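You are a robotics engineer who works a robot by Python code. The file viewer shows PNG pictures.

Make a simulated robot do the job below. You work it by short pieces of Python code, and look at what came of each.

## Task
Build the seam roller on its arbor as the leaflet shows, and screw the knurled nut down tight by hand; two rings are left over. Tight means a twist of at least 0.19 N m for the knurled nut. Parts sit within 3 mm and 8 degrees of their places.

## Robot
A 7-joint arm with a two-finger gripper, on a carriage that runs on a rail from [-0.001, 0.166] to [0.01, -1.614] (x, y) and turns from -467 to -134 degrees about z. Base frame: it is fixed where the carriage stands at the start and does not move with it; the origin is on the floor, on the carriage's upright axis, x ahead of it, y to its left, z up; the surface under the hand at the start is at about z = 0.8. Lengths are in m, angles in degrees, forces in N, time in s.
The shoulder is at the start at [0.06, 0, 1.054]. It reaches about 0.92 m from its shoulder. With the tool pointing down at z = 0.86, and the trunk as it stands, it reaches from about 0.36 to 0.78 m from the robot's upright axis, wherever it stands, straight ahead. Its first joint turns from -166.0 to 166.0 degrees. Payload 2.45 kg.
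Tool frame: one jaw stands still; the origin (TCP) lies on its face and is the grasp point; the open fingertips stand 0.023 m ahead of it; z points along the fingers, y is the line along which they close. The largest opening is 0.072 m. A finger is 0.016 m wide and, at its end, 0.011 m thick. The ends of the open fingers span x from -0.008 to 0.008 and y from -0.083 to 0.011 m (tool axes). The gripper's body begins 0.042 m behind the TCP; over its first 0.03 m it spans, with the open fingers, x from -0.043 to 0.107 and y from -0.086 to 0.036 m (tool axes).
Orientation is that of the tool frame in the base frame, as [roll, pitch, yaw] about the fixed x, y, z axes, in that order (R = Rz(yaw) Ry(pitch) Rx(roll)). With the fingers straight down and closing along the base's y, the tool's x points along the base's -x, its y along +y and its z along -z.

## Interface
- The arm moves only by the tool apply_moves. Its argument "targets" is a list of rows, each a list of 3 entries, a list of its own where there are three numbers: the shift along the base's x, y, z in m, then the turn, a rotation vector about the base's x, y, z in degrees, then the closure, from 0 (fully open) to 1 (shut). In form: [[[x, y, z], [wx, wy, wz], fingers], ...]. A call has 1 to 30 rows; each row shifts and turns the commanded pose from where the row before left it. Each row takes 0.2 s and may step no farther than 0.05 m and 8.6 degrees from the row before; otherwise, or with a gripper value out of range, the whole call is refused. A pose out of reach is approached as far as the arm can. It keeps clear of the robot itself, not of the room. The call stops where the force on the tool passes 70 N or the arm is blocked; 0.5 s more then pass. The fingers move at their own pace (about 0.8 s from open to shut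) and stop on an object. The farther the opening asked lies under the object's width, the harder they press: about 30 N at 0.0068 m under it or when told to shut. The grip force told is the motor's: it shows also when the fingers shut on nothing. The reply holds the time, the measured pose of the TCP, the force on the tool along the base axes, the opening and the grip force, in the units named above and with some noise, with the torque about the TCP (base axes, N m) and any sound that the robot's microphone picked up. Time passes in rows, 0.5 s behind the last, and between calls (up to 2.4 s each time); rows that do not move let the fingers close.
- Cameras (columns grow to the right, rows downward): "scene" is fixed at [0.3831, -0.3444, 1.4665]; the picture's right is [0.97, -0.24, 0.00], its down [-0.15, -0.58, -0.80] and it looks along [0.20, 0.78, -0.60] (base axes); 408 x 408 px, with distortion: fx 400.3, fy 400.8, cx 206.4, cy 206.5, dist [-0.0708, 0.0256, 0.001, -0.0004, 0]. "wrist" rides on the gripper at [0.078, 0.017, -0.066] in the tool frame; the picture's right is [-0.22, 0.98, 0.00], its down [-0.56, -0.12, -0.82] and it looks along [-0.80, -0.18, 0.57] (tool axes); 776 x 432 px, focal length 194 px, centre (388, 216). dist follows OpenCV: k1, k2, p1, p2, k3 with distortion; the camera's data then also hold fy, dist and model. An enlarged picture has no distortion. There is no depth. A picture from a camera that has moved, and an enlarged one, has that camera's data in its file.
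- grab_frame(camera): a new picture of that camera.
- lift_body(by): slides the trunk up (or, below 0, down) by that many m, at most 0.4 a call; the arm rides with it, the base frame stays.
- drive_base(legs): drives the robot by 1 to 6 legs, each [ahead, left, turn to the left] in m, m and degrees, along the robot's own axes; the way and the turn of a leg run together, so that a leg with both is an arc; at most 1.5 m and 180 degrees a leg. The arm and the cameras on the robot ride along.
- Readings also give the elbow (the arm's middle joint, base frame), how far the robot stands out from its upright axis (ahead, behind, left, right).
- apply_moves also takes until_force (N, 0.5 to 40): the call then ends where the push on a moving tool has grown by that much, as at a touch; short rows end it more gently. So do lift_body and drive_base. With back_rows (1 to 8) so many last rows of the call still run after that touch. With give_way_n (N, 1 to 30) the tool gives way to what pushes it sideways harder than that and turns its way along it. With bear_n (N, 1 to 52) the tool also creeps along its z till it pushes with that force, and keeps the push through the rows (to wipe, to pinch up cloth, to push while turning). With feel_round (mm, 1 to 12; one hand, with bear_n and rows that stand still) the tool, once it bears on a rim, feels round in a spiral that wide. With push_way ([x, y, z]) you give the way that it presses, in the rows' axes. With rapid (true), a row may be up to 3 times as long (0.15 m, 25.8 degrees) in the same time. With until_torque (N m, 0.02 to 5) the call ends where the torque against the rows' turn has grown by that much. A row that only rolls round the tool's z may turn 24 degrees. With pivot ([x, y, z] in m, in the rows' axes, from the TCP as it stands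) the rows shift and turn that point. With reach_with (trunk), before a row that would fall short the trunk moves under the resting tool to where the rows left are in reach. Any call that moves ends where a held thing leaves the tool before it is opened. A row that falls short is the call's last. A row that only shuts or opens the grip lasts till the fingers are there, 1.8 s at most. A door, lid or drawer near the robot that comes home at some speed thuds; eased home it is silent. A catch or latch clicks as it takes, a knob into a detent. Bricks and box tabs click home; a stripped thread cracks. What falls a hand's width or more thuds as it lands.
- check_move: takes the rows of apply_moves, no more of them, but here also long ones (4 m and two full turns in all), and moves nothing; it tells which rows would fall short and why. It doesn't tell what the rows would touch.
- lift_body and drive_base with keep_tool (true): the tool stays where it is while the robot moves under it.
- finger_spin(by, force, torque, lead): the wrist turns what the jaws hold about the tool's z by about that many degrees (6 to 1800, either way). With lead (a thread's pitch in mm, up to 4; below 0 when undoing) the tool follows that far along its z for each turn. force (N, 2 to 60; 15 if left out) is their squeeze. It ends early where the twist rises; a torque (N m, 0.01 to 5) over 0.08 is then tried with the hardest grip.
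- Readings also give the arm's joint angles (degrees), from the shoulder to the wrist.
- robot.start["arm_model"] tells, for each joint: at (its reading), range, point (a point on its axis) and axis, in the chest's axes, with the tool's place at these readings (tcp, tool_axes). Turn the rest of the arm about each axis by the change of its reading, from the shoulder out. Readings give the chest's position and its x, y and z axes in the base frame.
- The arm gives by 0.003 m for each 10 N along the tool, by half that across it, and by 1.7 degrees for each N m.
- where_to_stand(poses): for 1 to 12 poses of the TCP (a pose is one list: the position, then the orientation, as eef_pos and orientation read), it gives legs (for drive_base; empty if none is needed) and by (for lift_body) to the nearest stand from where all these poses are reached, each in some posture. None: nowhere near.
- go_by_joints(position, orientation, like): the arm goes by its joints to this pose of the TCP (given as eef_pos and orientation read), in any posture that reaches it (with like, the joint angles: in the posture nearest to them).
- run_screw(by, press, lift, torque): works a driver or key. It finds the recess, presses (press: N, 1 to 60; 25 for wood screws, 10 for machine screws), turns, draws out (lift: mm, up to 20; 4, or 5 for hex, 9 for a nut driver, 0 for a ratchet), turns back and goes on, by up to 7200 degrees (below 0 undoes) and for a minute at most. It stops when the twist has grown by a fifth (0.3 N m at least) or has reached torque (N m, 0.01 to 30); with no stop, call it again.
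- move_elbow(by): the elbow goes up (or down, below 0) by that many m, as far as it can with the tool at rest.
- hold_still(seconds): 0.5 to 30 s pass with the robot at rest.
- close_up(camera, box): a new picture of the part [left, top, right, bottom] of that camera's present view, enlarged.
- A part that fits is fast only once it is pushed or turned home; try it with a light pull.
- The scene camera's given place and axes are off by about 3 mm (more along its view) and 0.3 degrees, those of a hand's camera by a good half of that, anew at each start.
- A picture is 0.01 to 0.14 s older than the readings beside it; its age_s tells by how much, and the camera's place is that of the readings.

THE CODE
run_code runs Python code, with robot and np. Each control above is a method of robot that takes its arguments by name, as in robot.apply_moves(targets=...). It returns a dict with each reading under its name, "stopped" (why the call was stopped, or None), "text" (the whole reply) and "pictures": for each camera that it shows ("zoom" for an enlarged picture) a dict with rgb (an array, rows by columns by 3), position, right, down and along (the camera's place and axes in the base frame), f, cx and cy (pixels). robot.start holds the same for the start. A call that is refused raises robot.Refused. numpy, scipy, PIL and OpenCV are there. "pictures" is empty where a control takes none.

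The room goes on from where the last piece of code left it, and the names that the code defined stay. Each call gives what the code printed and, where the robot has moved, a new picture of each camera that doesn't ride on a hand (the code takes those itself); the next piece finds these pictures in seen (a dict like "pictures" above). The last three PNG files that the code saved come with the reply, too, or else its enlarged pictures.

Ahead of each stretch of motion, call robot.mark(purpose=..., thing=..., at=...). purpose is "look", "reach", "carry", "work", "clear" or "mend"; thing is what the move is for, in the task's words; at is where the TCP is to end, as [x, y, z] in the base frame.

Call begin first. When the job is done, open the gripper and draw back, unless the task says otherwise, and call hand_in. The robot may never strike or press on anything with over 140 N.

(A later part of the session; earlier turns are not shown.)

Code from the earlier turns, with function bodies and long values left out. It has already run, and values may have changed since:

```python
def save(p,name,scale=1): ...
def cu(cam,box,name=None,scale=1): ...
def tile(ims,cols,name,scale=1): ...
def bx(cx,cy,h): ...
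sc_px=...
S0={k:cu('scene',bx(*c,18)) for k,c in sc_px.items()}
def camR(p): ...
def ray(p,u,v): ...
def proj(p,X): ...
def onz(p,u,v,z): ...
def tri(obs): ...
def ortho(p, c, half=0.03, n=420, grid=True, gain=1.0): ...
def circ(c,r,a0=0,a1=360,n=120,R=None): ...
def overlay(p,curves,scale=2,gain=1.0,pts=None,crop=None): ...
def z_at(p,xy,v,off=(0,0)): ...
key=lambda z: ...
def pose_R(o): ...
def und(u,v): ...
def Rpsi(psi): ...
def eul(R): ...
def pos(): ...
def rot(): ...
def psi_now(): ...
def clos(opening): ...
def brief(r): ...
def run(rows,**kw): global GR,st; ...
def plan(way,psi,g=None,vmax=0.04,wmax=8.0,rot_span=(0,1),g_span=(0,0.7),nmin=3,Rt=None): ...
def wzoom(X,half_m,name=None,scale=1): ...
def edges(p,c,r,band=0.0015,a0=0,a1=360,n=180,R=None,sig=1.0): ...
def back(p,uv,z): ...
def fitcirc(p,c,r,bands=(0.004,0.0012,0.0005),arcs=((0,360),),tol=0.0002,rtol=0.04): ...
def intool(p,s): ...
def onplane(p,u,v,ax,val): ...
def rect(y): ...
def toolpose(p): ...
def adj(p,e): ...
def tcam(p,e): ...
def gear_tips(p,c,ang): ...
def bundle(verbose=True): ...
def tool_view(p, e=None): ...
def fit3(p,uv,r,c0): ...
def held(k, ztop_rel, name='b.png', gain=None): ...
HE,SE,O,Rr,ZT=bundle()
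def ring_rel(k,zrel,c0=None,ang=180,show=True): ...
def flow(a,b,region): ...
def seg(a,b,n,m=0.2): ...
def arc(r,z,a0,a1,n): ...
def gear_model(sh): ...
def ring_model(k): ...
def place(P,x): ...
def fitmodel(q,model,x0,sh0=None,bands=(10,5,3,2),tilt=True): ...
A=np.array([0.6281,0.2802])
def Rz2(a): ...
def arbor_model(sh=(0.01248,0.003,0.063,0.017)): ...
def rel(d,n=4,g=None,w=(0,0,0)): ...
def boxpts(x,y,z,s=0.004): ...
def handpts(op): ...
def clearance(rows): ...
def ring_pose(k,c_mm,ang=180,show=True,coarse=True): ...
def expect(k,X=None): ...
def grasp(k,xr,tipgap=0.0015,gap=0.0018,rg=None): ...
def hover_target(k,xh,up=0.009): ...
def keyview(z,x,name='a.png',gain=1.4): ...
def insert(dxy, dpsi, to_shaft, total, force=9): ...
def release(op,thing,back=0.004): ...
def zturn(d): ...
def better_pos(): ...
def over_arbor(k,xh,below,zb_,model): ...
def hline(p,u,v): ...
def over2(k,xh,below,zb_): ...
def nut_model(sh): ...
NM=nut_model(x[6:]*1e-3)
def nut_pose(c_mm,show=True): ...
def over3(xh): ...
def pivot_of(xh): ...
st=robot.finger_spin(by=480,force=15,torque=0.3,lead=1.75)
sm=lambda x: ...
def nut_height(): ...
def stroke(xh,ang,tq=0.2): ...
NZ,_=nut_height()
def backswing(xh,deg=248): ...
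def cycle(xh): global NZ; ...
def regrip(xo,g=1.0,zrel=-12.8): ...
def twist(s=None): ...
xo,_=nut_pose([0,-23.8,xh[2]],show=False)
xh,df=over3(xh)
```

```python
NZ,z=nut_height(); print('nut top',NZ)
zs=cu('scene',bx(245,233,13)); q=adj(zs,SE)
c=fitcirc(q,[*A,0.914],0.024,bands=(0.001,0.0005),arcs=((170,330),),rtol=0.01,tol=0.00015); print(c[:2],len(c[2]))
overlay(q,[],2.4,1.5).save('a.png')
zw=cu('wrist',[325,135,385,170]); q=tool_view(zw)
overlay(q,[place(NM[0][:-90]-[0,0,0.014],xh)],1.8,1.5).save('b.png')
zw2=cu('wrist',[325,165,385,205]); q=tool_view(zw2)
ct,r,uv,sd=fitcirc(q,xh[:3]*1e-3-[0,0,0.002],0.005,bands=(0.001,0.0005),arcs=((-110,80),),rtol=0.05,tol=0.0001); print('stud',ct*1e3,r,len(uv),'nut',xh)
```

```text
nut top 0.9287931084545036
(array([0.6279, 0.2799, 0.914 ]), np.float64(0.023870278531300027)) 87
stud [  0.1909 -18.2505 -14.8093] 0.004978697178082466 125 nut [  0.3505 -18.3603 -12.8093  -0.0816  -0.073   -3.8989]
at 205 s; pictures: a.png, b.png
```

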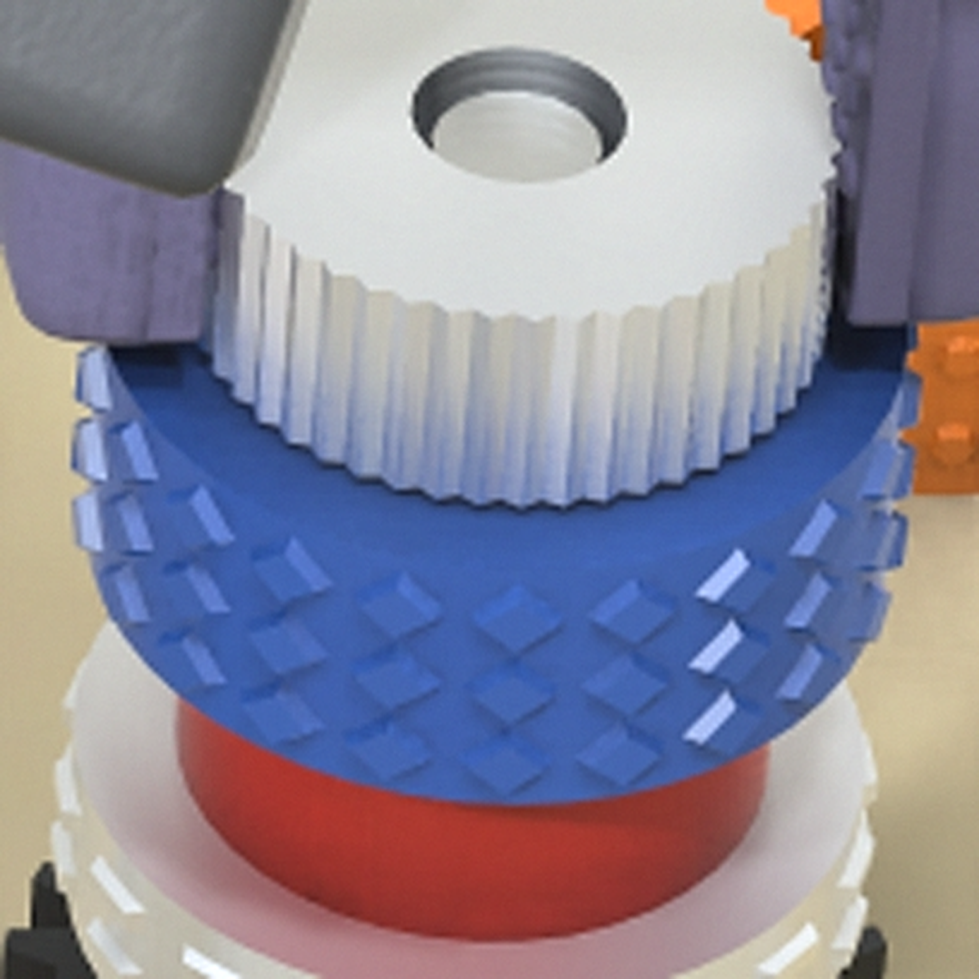

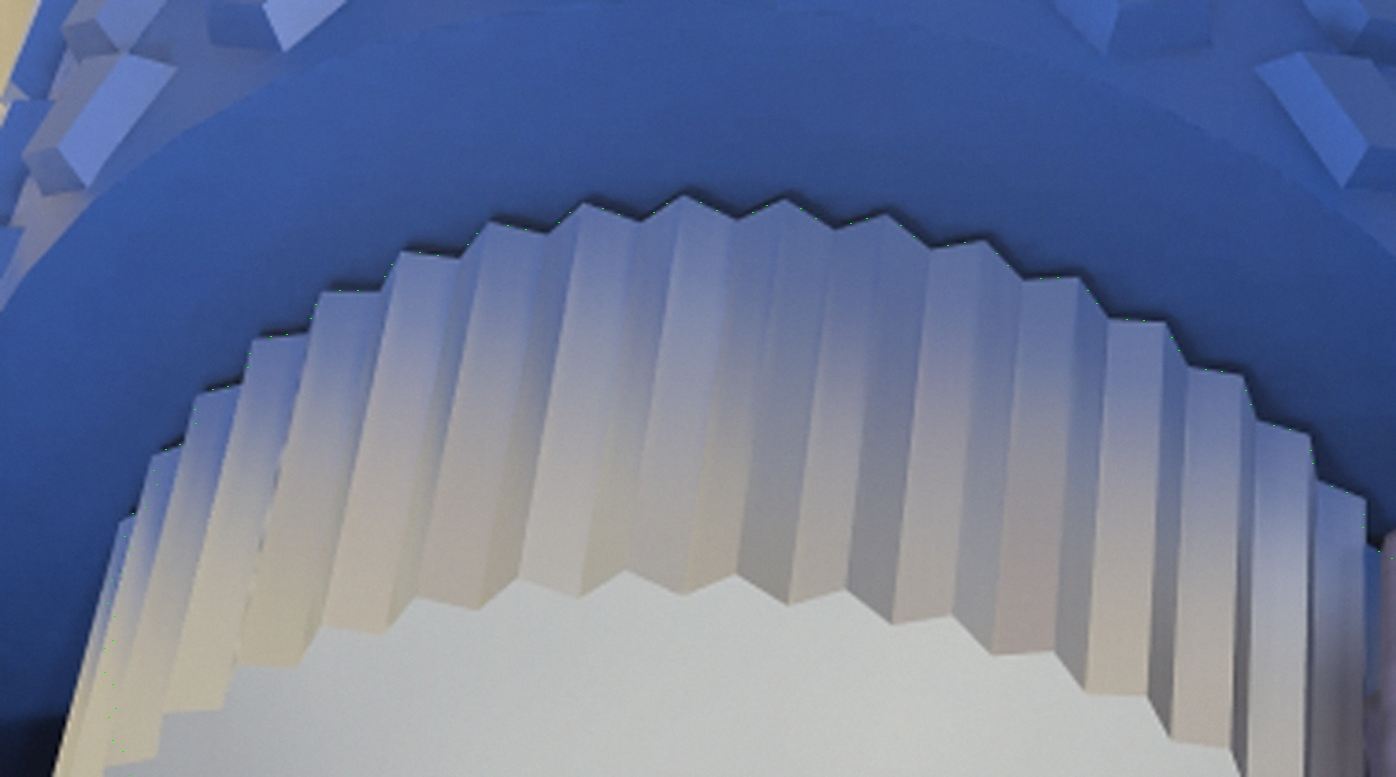

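```python
def tighten(ang,tq=0.5):
    global xh
    end=np.array([*(A-Rz2(psi_now()-sum(ang))@xh[:2]*1e-3),pos()[2]])
    robot.mark(purpose='work',thing='knurled nut',at=[float(a) for a in end])
    run([[[0,0,-a/360*0.00175],[0,0,-a],1] for a in ang],pivot=pivot_of(xh),until_torque=tq)
    tw=twist(); xh,_=nut_pose(xh,show=False); print('twist',round(tw,3),'psi',psi_now(),'knurl phase in hand',xh[5]%7.5); return tw
tw=tighten([1.5,2,2,1.5])
```

```text
t 206.2 pos [0.6101, 0.2854, 0.9425] ori [-180.0, 0.0, -108.1] F [3.4, 1.3, 0.2] M [-0.01, 0.03, 0.17] open 0.0361 ff 30.1 stopped None
    joint angles: [-7.3, 43.7, 9.2, 90.7, -23.1, 53.8, -66.1]
    joints allow a turn about the tool's z of: [350.0, -130.0]
nut in tool [ -0.4215 -18.2239 -12.7331   0.1077  -0.0274  -1.4963] 0.194 245 base [0.628  0.2785 0.9286] tool [0.6108 0.2846 0.9413]
twist 0.129 psi 71.90000000000003 knurl phase in hand 6.003666375485476
at 206 s; pictures: scene, 408_zoom.png
```

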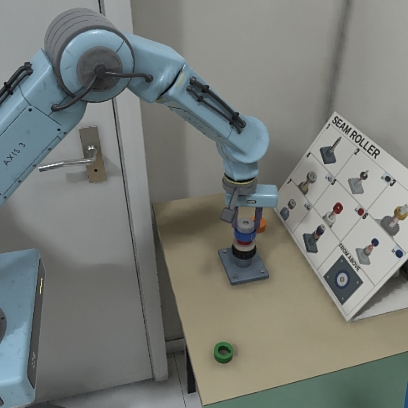

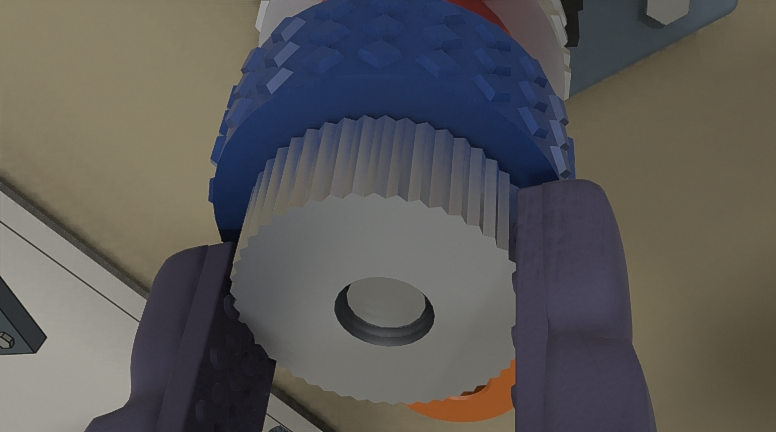

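```python
tw=tighten([1.5,2.5,3,3,2.5,1.5])
```

```text
t 207.6 pos [0.6122, 0.2884, 0.9432] ori [-179.9, -0.1, -121.9] F [-0.1, -1.1, 0.0] M [0.04, -0.02, 0.29] open 0.0361 ff 29.9 stopped None
    joint angles: [-9.9, 43.9, 5.7, 89.9, -20.0, 54.2, -54.5]
    joints allow a turn about the tool's z of: [340.0, -140.0]
nut in tool [ -0.5436 -18.2399 -12.7807   0.0944  -0.0277  -0.7891] 0.192 240 base [0.6277 0.2795 0.928 ] tool [0.6125 0.2896 0.9408]
twist 0.308 psi 58.10000000000002 knurl phase in hand 6.710895728987671
at 208 s; pictures: scene, 412_zoom.png
```

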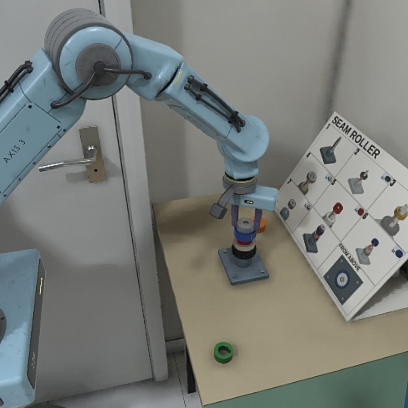

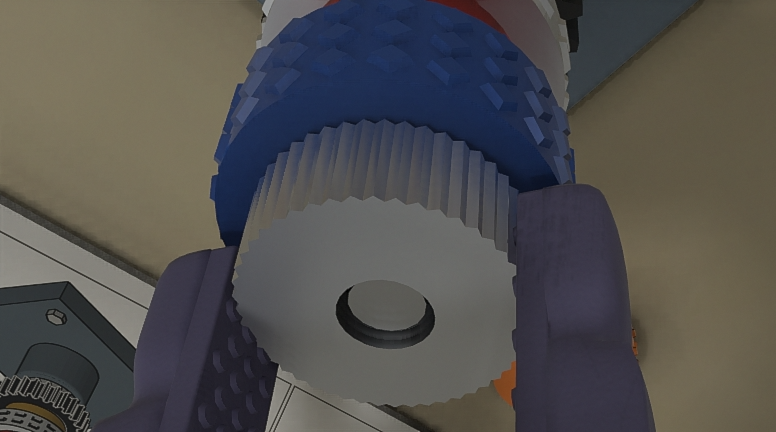

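```python
st=robot.hold_still(seconds=0.5); brief(st); print('twist',twist())
xh,df=over3(xh); NZ,z=nut_height(); print('nut top',NZ)
```

```text
t 208.1 pos [0.6122, 0.2884, 0.9432] ori [-179.9, 0.0, -122.1] F [-0.1, -2.8, 0.2] M [-0.02, 0.01, 0.25] open 0.0361 ff 29.8 stopped None
    mean force: [0.16, -2.0, 0.3]
    joint angles: [-10.0, 43.9, 5.7, 89.8, -19.9, 54.2, -54.4]
twist 0.29347053964673875
nut in tool [ -0.5876 -18.2185 -12.7721   0.126   -0.0471  -0.6706] 0.129 246 base [0.6277 0.2795 0.9281] tool [0.6126 0.2897 0.9408]
blue [0.628  0.2798 0.913 ] 85 0.043 diff [-0.2509 -0.2774 15.0074] tool ori [-179.8695   -0.1879 -122.0584]
scene (array([0.6279, 0.2796, 0.929 ]), np.float64(0.018642659347227575))
nut top 0.9287166062370087
at 208 s; pictures: scene, b.png, a.png, c.png
```

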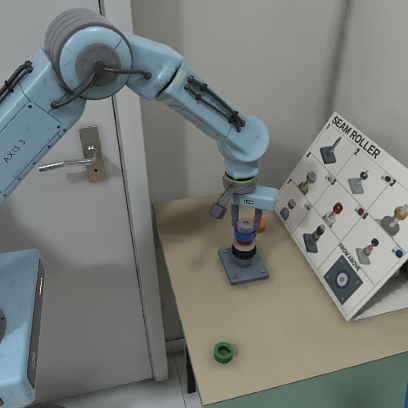

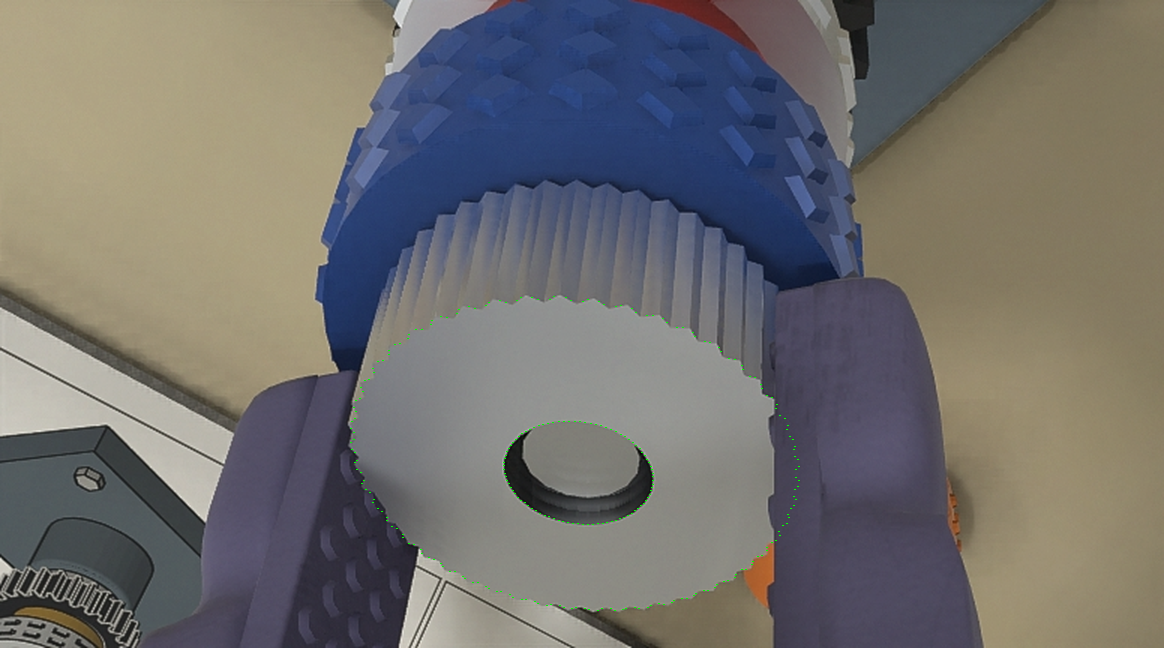

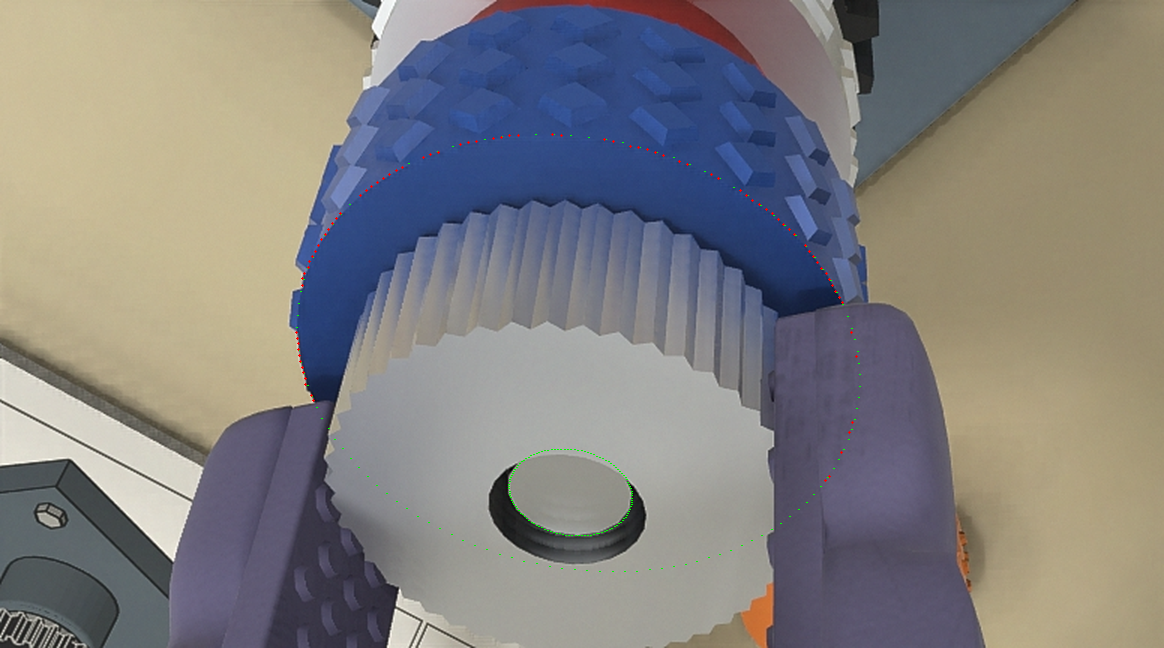

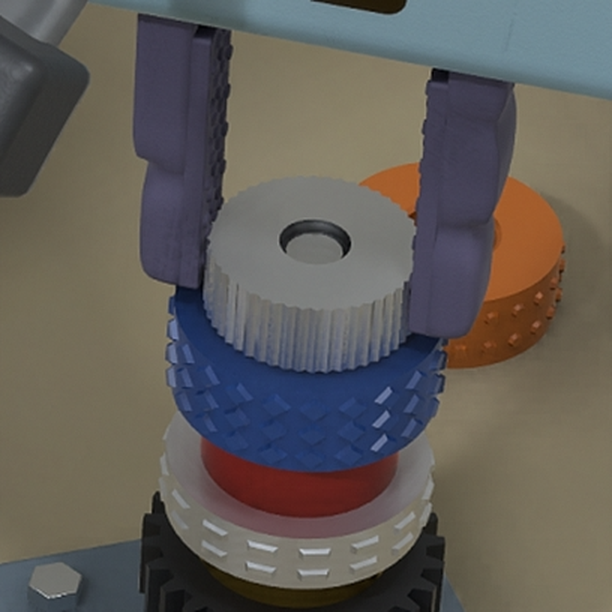

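```python
y=rot()[:,1].copy(); y[2]=0
robot.mark(purpose='clear',thing='knurled nut',at=[0.545,0.292,1.07])
rows=[[[0,0,0],[0,0,0],clos(0.048)],[y*0.003,[0,0,0],clos(0.06)],[y*0.003+[0,0,0.003],[0,0,0],0]]
rows+=[[[dx,0,dz],[0,0,0],0] for dx,dz in ((0,0.01),(0,0.018),(-0.005,0.024),(-0.013,0.024),(-0.017,0.021),(-0.015,0.016),(-0.009,0.009),(-0.003,0.003))]
run(rows)
zs=cu('scene',bx(244,252,34)); q=adj(zs,SE)
overlay(q,[circ([*A,z],r,150,350,50) for z,r in((0.858,0.028),(0.880,0.024),(0.914,0.024),(0.928,0.019))],2.2,1.3).save('a.png')
print('nut top',nut_height()[0])
S9={k:cu('scene',bx(*sc_px[k],18)) for k in('green','orange')}
tile([S0['green'],S9['green'],S0['orange'],S9['orange']],2,'b.png')
cu('scene',bx(313,239,17),'c.png',2)
```

```text
t 211.0 pos [0.5437, 0.2928, 1.0695] ori [-179.9, 0.0, -122.5] F [0.0, 0.5, 0.5] M [0.03, 0.03, 0.0] open 0.0721 ff 0.0 stopped None
    joint angles: [-10.8, 26.3, 6.9, 97.7, -21.7, 65.8, -56.4]
    joints allow a turn about the tool's z of: [350.0, -140.0]
nut top 0.9287112812564783
at 211 s; pictures: scene, a.png, b.png, c.png
```

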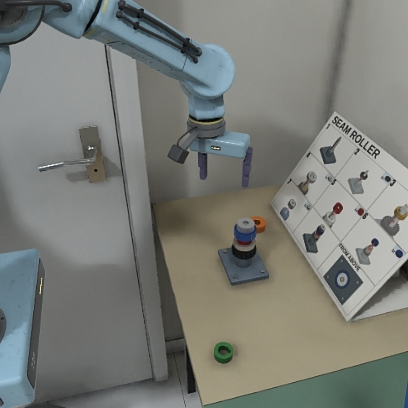

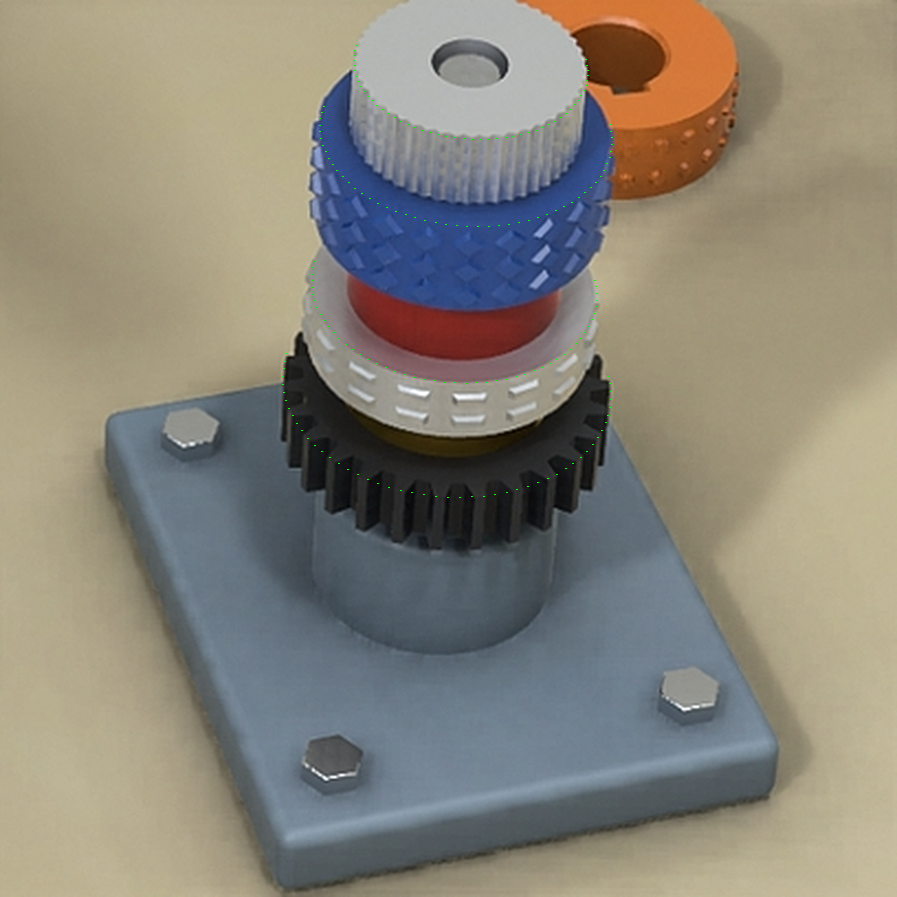

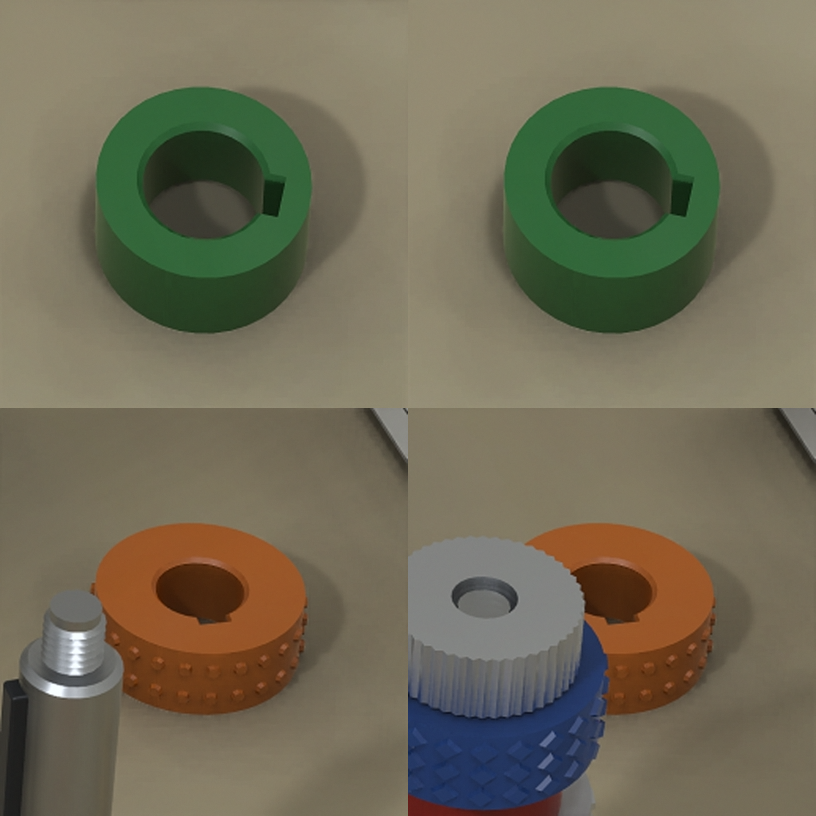

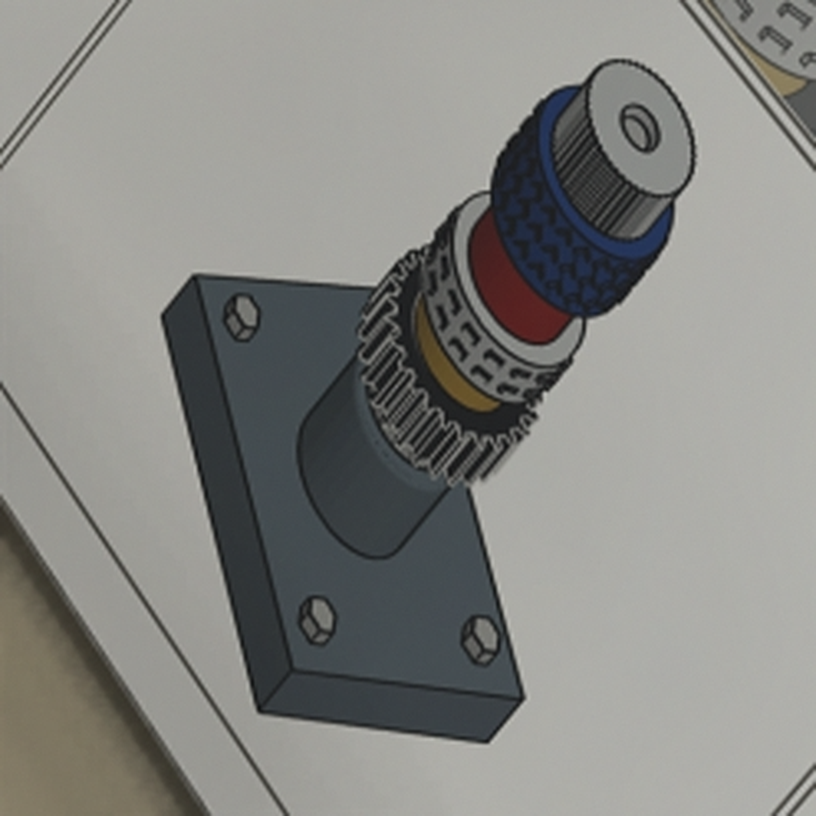

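Request:
hand_in()

```text
Handed in.
```

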